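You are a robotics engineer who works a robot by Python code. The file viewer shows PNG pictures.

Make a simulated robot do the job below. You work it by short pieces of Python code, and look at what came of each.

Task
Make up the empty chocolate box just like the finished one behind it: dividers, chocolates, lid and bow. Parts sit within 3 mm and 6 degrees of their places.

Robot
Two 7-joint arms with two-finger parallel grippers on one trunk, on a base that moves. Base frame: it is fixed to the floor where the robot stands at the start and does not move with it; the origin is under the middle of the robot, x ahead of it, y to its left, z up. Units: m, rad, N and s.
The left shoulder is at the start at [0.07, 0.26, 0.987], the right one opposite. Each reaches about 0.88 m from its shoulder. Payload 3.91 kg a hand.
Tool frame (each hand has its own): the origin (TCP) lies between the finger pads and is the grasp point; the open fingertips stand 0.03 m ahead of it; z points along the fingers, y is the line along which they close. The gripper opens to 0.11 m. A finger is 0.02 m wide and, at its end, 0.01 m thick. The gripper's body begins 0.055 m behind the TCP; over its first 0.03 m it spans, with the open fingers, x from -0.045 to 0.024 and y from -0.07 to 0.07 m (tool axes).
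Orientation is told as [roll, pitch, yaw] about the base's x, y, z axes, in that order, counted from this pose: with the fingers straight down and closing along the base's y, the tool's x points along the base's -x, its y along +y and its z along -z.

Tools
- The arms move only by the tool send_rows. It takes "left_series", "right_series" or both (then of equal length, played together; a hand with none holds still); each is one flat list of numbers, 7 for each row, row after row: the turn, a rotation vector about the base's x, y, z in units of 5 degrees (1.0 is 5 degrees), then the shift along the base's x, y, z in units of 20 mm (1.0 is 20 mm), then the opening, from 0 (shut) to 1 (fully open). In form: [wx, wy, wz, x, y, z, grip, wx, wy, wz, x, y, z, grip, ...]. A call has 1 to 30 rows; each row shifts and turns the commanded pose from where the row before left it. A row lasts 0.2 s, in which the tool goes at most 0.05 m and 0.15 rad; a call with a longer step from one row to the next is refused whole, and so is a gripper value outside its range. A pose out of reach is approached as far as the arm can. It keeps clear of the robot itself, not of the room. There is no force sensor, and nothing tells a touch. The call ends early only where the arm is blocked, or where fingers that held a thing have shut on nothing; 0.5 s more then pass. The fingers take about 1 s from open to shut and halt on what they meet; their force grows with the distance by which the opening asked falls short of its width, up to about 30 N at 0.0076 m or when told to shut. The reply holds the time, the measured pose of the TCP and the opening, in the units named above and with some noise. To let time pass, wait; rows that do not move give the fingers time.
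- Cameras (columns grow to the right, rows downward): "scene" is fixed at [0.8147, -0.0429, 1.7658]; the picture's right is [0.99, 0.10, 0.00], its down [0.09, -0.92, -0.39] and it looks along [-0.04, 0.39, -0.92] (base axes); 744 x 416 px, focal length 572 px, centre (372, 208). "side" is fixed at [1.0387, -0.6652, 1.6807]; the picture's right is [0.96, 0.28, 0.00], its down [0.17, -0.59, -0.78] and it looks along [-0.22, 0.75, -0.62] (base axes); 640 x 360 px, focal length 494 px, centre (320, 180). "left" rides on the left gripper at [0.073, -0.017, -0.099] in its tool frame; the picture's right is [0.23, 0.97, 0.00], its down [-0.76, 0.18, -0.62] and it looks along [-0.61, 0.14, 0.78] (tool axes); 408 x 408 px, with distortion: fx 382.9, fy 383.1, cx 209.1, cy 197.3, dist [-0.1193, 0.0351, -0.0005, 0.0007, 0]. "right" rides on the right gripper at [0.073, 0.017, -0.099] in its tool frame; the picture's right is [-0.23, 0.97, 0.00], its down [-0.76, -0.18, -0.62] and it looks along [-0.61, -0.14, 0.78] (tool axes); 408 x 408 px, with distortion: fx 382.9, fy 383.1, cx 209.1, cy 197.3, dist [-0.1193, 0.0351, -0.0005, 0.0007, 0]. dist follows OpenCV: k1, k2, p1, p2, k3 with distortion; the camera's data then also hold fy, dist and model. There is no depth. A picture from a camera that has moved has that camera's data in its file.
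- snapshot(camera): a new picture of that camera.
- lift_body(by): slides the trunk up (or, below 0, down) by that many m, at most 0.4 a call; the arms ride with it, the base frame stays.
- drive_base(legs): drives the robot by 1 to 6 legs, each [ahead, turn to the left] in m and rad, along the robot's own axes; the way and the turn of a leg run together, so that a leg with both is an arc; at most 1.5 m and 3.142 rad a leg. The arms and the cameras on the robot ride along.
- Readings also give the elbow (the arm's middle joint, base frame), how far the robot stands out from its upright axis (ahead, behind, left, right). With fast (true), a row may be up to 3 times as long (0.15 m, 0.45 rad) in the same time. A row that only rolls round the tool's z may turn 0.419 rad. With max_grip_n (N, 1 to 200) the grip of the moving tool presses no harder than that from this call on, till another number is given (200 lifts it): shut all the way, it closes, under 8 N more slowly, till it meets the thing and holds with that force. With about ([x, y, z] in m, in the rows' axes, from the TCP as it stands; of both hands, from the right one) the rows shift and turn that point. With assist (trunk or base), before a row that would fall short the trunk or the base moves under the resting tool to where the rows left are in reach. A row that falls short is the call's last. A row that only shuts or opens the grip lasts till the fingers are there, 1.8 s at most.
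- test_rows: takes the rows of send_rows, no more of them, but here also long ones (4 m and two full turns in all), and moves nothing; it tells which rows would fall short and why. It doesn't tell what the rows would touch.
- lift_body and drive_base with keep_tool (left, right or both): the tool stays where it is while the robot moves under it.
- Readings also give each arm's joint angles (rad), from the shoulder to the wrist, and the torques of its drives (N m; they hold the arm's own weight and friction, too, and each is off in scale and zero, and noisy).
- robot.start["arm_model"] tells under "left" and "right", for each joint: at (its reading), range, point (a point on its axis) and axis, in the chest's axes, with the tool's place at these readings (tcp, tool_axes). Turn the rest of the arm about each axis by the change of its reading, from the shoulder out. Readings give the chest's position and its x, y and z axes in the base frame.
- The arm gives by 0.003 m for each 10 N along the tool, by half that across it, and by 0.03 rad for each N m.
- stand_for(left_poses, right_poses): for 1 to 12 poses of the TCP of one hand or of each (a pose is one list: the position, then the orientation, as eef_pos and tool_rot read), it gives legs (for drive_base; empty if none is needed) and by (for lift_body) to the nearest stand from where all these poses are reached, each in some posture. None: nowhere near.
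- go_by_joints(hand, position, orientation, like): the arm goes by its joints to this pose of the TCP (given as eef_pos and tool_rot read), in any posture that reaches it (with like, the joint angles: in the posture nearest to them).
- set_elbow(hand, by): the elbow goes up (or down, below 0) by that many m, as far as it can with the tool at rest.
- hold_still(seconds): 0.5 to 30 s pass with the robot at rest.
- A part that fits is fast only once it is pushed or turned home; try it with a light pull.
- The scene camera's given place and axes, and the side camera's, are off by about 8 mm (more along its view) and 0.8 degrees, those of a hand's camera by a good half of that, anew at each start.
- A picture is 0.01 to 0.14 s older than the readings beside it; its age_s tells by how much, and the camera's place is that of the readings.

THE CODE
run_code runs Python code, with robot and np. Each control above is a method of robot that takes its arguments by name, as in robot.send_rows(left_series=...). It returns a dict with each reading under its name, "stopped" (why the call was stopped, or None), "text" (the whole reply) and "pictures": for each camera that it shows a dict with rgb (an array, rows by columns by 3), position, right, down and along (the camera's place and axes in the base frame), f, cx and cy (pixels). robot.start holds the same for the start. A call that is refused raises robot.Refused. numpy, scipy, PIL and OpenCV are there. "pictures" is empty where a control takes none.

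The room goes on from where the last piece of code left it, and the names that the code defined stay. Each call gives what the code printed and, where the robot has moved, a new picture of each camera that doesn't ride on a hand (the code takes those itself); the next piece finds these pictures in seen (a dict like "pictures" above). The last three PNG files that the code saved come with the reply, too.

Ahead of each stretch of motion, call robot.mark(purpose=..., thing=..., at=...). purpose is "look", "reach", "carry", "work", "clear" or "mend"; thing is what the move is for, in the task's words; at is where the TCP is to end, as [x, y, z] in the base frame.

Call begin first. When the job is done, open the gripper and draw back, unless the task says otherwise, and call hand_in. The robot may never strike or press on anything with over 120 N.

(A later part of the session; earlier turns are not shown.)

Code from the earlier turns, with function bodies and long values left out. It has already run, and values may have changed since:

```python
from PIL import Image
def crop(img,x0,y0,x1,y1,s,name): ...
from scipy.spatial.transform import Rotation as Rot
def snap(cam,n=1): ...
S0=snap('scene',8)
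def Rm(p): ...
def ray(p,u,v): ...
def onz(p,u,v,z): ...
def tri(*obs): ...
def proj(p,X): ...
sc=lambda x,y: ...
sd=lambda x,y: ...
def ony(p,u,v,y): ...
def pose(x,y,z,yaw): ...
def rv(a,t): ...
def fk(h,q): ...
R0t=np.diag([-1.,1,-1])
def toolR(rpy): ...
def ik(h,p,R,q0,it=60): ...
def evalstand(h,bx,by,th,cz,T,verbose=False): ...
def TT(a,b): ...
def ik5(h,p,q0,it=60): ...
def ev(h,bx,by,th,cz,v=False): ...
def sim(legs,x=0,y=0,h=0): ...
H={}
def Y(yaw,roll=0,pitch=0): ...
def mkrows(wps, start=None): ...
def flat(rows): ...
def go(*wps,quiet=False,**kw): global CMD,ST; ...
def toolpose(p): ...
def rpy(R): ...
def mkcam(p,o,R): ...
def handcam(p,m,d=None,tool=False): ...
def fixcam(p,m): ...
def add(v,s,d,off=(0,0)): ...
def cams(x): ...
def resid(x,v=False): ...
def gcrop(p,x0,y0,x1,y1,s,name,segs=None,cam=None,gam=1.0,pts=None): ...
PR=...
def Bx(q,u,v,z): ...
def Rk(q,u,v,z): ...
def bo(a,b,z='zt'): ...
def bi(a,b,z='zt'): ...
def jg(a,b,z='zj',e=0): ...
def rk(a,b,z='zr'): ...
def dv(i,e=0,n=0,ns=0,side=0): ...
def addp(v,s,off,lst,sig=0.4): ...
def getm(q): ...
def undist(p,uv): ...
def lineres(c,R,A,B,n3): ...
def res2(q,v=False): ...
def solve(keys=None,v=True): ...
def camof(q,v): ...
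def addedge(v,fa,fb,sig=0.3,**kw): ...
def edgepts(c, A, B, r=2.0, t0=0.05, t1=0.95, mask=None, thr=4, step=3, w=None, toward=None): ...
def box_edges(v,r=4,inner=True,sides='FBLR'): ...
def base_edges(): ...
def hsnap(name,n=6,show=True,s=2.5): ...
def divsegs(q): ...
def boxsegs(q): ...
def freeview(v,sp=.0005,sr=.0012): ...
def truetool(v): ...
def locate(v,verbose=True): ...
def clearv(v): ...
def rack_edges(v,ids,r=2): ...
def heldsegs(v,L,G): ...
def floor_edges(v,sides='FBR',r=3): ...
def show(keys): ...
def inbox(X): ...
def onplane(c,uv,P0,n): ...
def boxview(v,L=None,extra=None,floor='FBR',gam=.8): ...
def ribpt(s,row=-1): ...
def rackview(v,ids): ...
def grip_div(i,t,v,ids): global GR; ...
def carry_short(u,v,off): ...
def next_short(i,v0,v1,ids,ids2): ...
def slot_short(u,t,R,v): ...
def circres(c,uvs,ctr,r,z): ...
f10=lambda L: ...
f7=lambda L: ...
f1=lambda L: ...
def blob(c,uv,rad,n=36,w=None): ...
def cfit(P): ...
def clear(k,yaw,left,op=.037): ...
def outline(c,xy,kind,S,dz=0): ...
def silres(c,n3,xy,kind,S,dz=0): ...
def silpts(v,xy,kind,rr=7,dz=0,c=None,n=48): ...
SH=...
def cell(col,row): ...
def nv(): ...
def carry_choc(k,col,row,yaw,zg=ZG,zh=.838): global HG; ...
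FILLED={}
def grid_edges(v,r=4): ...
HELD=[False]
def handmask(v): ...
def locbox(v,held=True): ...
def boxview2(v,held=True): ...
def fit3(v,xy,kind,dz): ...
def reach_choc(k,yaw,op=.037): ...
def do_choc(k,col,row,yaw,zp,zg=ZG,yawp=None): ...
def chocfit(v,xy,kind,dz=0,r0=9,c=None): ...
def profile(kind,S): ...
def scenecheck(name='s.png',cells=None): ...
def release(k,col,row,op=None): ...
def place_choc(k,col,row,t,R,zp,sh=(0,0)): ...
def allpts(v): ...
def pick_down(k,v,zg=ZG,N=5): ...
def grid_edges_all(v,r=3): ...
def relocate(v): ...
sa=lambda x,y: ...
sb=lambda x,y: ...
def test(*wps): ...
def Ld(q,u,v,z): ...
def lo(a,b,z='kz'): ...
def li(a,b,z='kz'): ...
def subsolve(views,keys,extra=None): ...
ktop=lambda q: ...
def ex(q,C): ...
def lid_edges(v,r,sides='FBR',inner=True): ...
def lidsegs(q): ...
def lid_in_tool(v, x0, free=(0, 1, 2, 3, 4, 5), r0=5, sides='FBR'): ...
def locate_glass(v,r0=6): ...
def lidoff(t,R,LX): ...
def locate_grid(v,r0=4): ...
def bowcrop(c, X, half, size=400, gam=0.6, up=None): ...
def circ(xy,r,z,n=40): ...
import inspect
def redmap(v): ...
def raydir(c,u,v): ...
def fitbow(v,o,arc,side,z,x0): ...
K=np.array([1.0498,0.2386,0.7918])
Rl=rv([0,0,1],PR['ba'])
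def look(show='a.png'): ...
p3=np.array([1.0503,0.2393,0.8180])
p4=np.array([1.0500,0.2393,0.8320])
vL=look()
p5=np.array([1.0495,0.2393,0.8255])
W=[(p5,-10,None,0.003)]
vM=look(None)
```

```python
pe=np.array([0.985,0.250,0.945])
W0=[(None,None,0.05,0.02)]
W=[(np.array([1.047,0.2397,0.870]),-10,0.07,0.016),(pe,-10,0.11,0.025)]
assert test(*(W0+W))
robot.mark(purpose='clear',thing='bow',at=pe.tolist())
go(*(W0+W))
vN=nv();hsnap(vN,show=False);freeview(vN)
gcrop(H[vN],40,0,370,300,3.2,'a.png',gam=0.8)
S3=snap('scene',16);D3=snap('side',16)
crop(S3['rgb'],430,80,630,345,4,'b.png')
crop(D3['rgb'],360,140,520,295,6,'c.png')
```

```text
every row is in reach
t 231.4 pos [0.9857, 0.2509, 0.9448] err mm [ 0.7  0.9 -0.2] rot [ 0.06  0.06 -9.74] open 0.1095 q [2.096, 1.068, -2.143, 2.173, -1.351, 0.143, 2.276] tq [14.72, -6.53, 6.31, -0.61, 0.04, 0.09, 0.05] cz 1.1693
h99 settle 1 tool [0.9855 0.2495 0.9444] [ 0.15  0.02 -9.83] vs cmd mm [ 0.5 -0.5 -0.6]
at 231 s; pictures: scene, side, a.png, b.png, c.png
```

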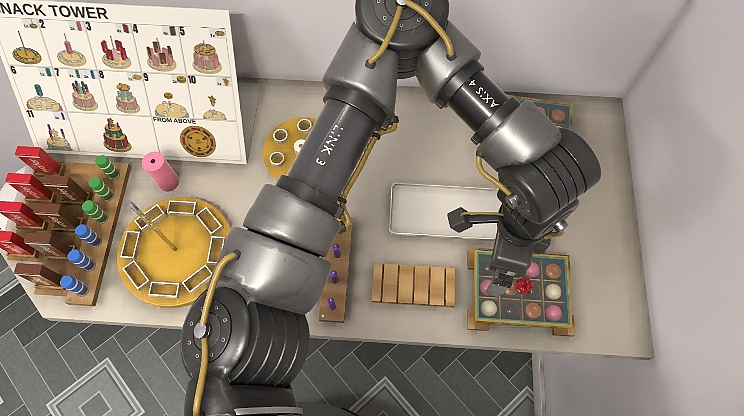

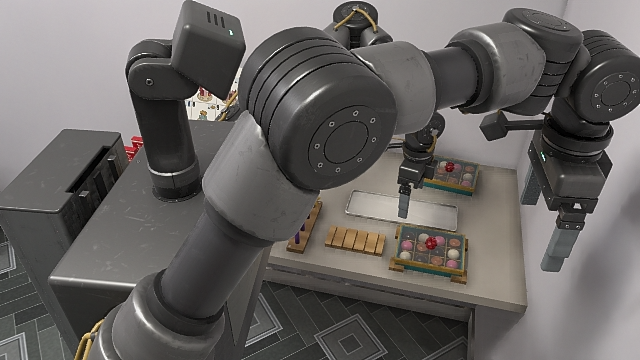

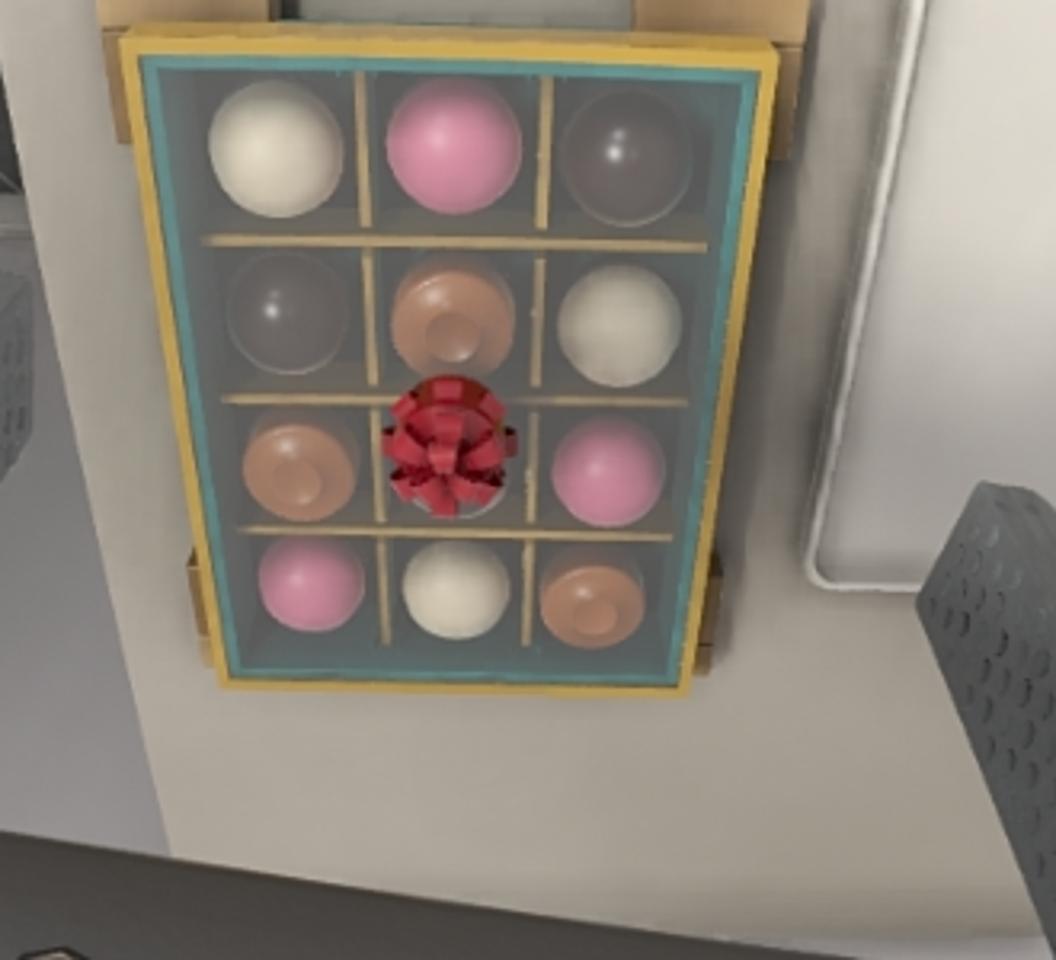

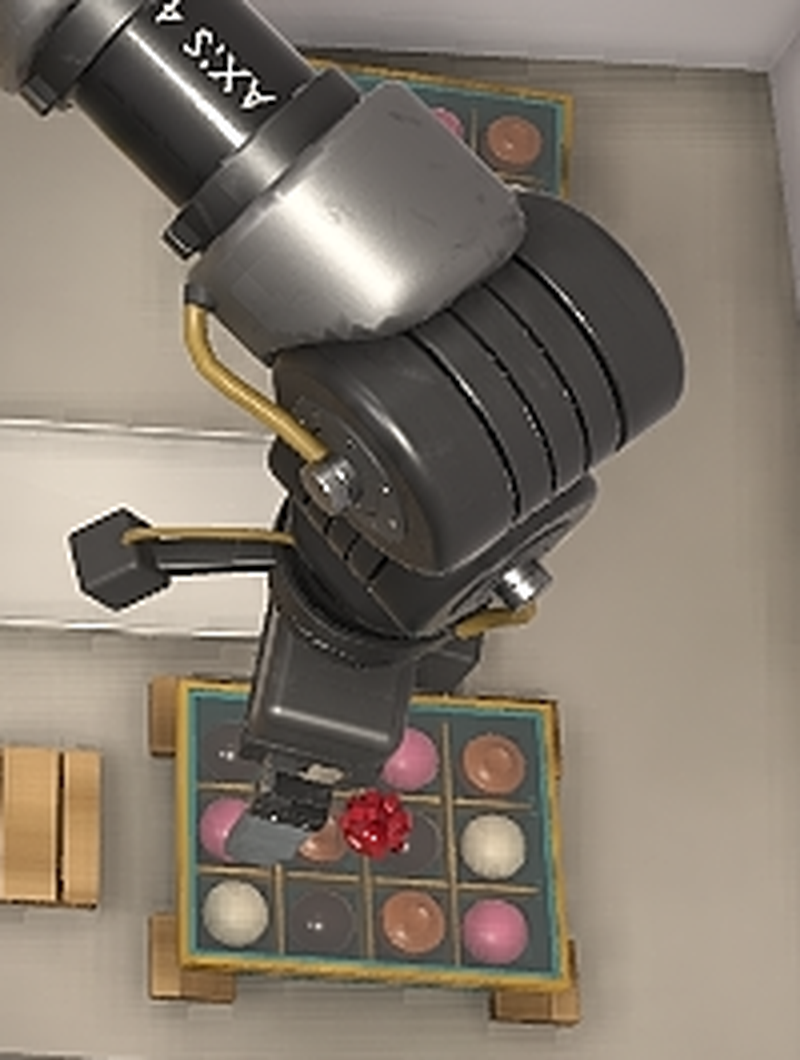

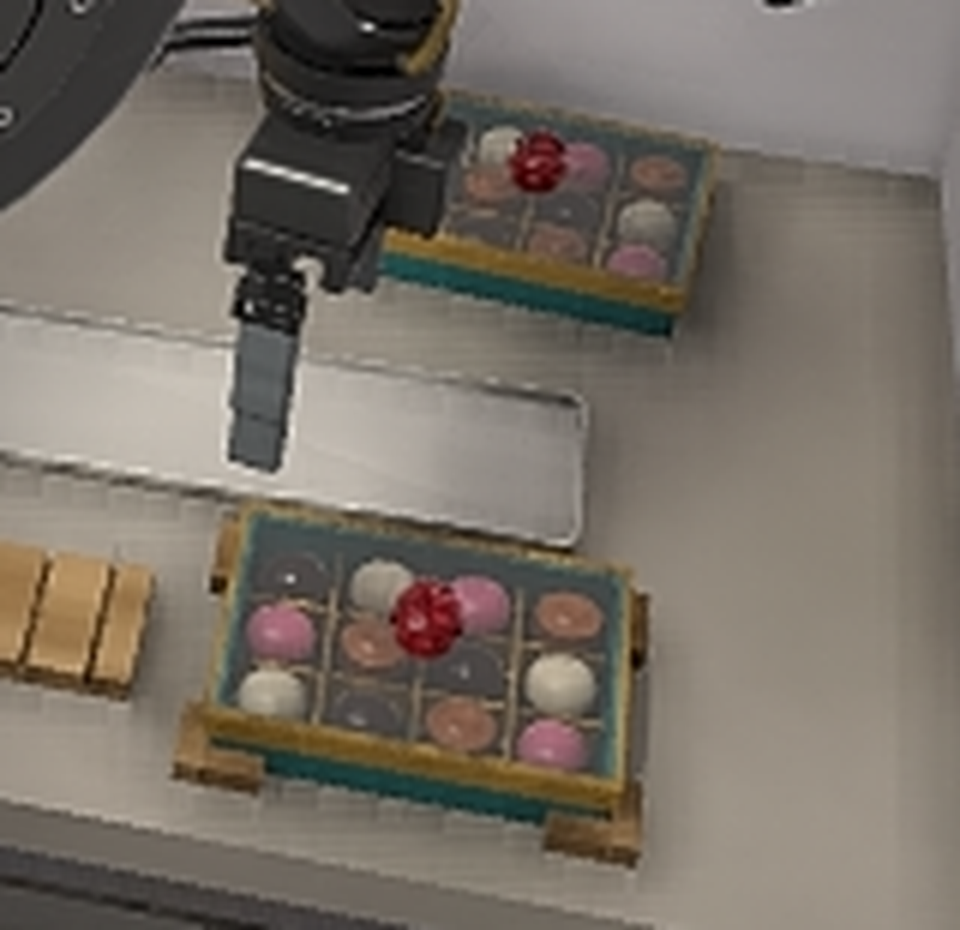

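```python
HELD[0]=False
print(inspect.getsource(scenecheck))
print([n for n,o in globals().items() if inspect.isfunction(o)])
a=crop(S0['rgb'],0,0,744,416,1.6,'s0.png');b=crop(S3['rgb'],0,0,744,416,1.6,'s3.png')
Image.fromarray(np.vstack([np.array(Image.open('s0.png')),np.array(Image.open('s3.png'))])).save('a.png')
crop(S0['rgb'],478,82,590,172,8,'b.png')
t,R=truetool(vN);x0=np.r_[R.T@(K+[-.0007,.0005,0]-t),Rot.from_matrix(R.T@Rl@R0t.T).as_rotvec()]
xl,segs,ct=lid_in_tool(vN,x0,r0=3,sides='FBRL')
PR[f'{vN}_0']+=.0006;PR[f'{vN}_1']-=.0008;PR[f'{vN}_2']+=.0005
t2,R2=locate_grid(vN,3);lidoff(t2,R2,xl)
gcrop(H[vN],60,0,310,230,4,'c.png',segs,ct,gam=0.8)
```

```text
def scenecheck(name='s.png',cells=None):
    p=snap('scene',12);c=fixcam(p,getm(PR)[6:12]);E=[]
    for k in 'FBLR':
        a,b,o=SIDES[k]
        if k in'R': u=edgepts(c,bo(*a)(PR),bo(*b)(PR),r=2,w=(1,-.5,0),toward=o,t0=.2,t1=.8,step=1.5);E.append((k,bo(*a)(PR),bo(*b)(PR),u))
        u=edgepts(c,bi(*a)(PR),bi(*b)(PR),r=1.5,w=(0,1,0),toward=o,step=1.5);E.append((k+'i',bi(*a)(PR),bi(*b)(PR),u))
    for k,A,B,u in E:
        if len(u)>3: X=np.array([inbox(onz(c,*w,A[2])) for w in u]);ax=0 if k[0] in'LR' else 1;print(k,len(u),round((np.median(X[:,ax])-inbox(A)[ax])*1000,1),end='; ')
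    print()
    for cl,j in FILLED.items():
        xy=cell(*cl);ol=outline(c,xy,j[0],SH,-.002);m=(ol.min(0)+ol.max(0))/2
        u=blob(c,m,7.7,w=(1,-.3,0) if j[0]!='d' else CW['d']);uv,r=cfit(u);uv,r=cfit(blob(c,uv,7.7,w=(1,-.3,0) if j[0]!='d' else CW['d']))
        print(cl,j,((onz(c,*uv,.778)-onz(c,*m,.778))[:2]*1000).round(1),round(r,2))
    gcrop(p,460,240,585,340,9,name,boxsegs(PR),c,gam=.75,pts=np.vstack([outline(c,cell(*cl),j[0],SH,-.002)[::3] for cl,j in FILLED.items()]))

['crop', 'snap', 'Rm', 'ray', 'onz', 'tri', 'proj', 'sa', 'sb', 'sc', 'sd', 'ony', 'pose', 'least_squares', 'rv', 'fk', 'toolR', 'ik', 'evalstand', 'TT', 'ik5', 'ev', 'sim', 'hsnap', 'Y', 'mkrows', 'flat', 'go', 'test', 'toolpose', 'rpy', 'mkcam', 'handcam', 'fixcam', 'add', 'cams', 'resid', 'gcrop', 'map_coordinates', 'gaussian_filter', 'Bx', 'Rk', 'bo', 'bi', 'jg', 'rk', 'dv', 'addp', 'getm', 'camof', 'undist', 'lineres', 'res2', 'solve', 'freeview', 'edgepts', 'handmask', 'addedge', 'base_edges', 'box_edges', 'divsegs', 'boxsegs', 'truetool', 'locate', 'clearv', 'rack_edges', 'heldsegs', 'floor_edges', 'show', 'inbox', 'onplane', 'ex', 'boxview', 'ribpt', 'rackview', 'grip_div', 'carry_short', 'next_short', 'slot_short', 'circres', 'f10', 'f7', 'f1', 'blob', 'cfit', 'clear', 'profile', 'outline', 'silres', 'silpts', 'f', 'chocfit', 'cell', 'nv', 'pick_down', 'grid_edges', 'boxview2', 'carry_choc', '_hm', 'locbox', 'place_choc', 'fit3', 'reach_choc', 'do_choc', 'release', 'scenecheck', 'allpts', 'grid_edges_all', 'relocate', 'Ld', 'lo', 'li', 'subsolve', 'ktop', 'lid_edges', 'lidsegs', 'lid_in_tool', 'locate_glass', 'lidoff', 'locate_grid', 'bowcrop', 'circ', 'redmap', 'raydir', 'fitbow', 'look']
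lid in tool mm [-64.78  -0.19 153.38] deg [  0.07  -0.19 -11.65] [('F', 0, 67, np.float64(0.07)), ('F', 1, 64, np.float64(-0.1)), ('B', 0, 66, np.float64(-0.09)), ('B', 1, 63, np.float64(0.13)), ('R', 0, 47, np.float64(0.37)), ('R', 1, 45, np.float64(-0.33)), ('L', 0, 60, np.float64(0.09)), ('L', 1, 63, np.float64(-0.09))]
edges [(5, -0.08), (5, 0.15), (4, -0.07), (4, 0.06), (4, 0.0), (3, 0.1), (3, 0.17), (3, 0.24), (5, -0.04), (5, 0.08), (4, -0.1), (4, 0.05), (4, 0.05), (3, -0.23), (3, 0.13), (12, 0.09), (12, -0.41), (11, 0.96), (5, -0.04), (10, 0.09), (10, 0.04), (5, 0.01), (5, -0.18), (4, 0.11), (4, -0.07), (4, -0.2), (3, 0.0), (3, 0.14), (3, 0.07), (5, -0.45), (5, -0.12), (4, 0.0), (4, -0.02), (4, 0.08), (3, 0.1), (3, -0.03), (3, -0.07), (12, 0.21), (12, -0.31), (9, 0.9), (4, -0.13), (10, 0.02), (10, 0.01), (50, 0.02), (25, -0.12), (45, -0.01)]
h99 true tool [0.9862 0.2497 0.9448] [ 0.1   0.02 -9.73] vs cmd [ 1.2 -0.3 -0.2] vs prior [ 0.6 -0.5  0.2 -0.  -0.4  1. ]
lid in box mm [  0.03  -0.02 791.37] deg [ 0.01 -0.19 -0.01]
at 231 s; pictures: a.png, b.png, c.png
```

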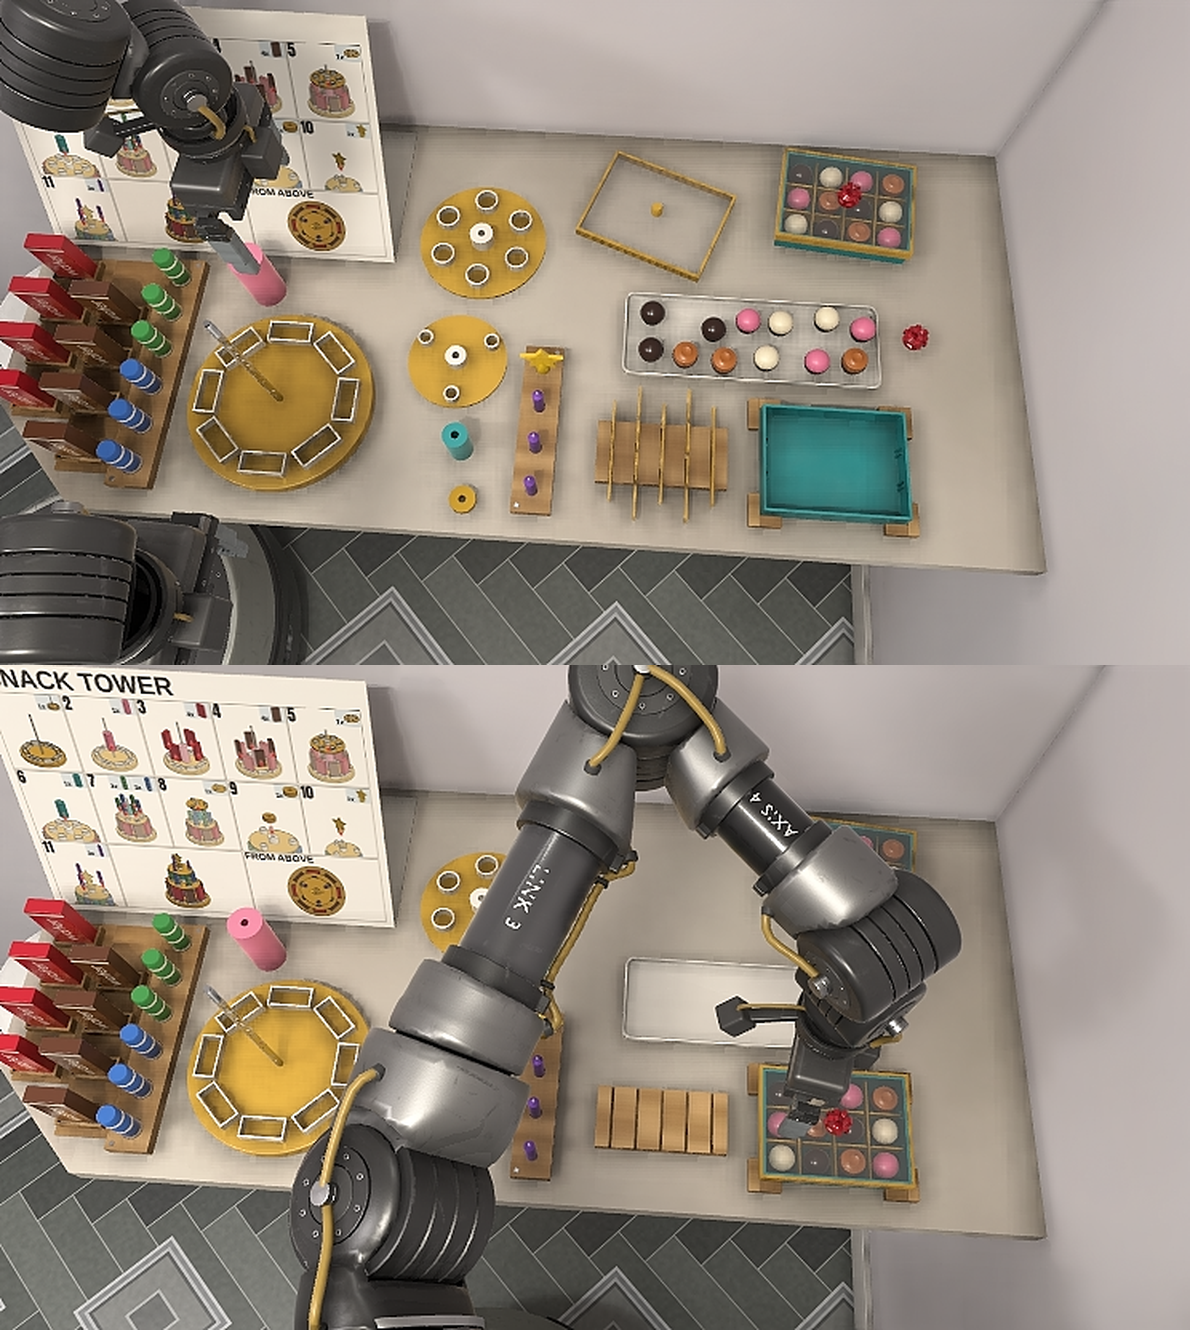

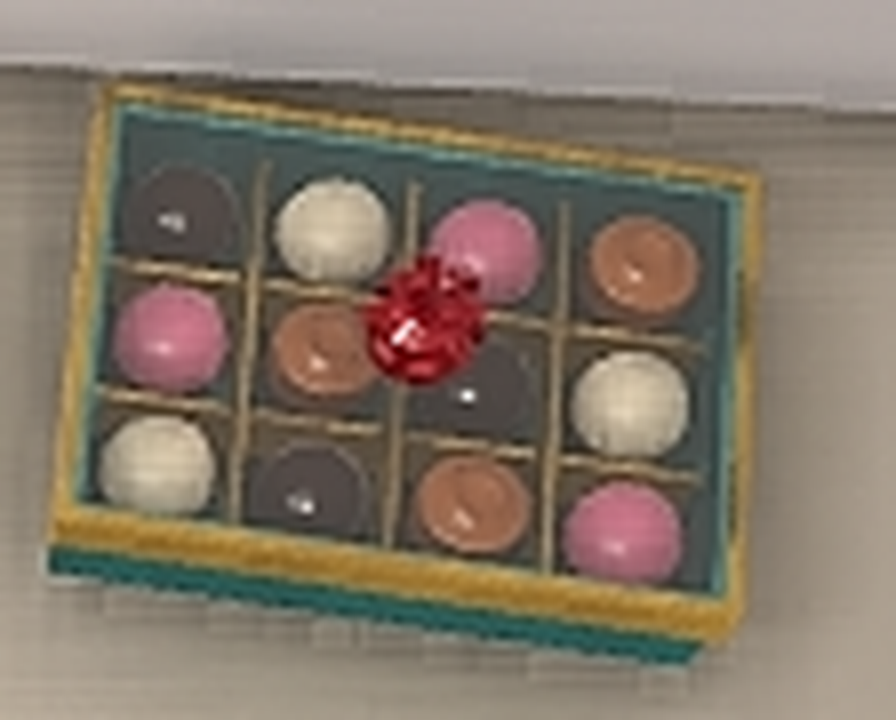

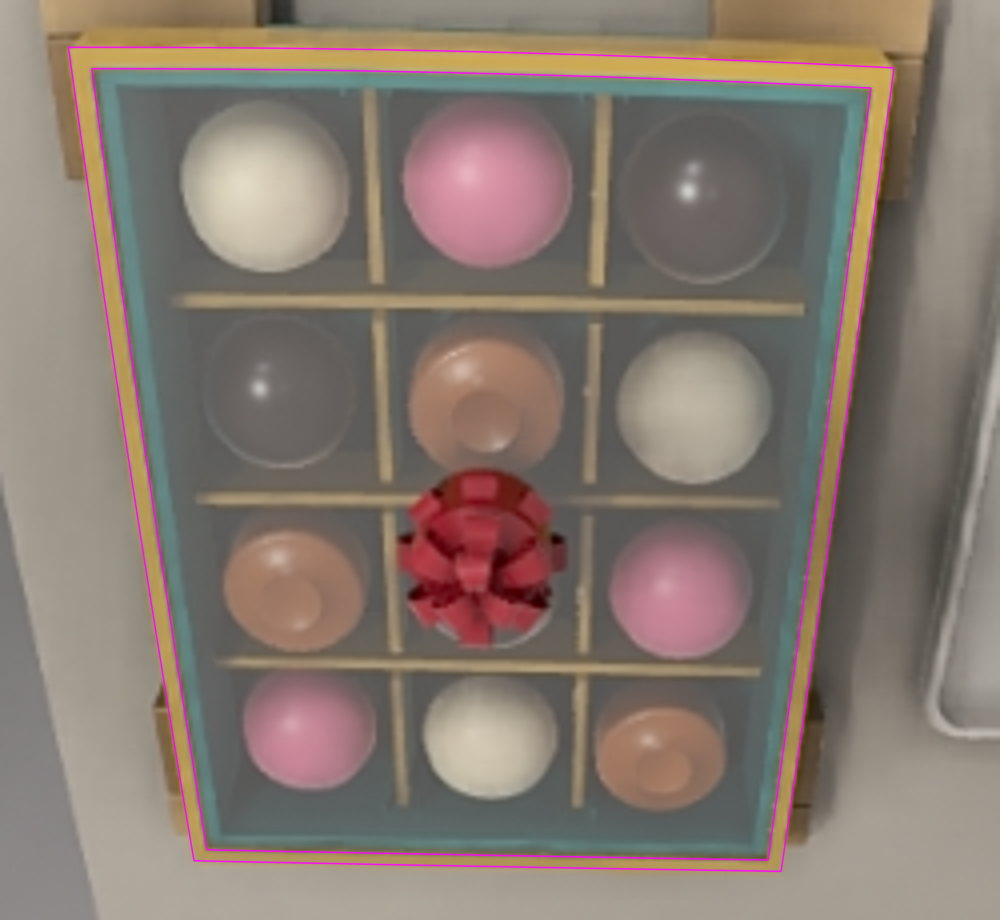

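```python
c=camof(PR,vN)
pts=np.vstack([outline(c,cell(*cl),j[0],SH,-.002)[::2] for cl,j in FILLED.items()])
gcrop(H[vN],85,10,285,215,5.5,'c.png',None,c,gam=0.9,pts=pts)
```

```text
at 231 s; pictures: c.png
```

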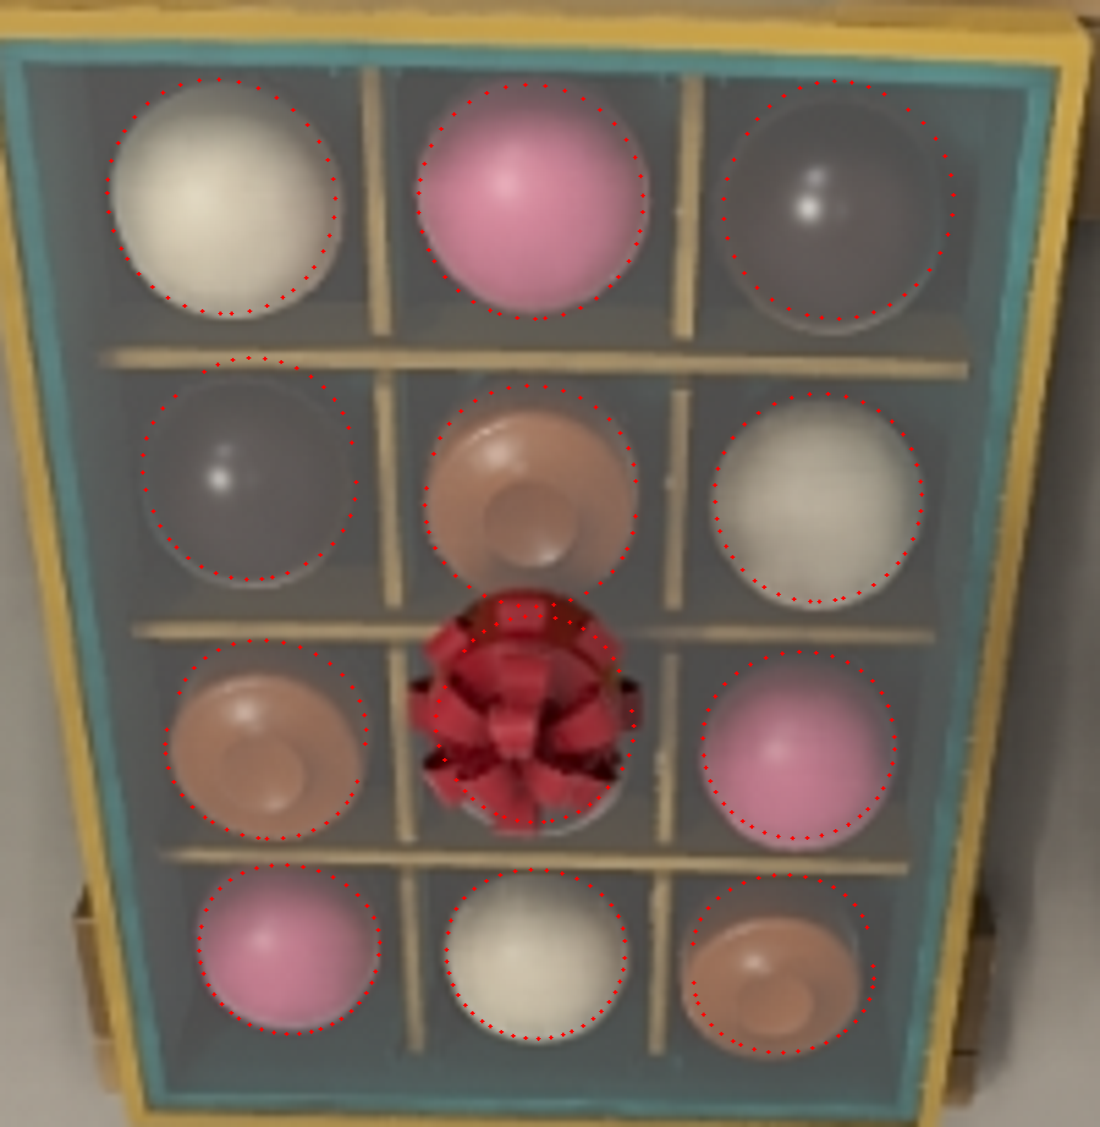

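Request:
hand_in()

```text
Handed in.
```

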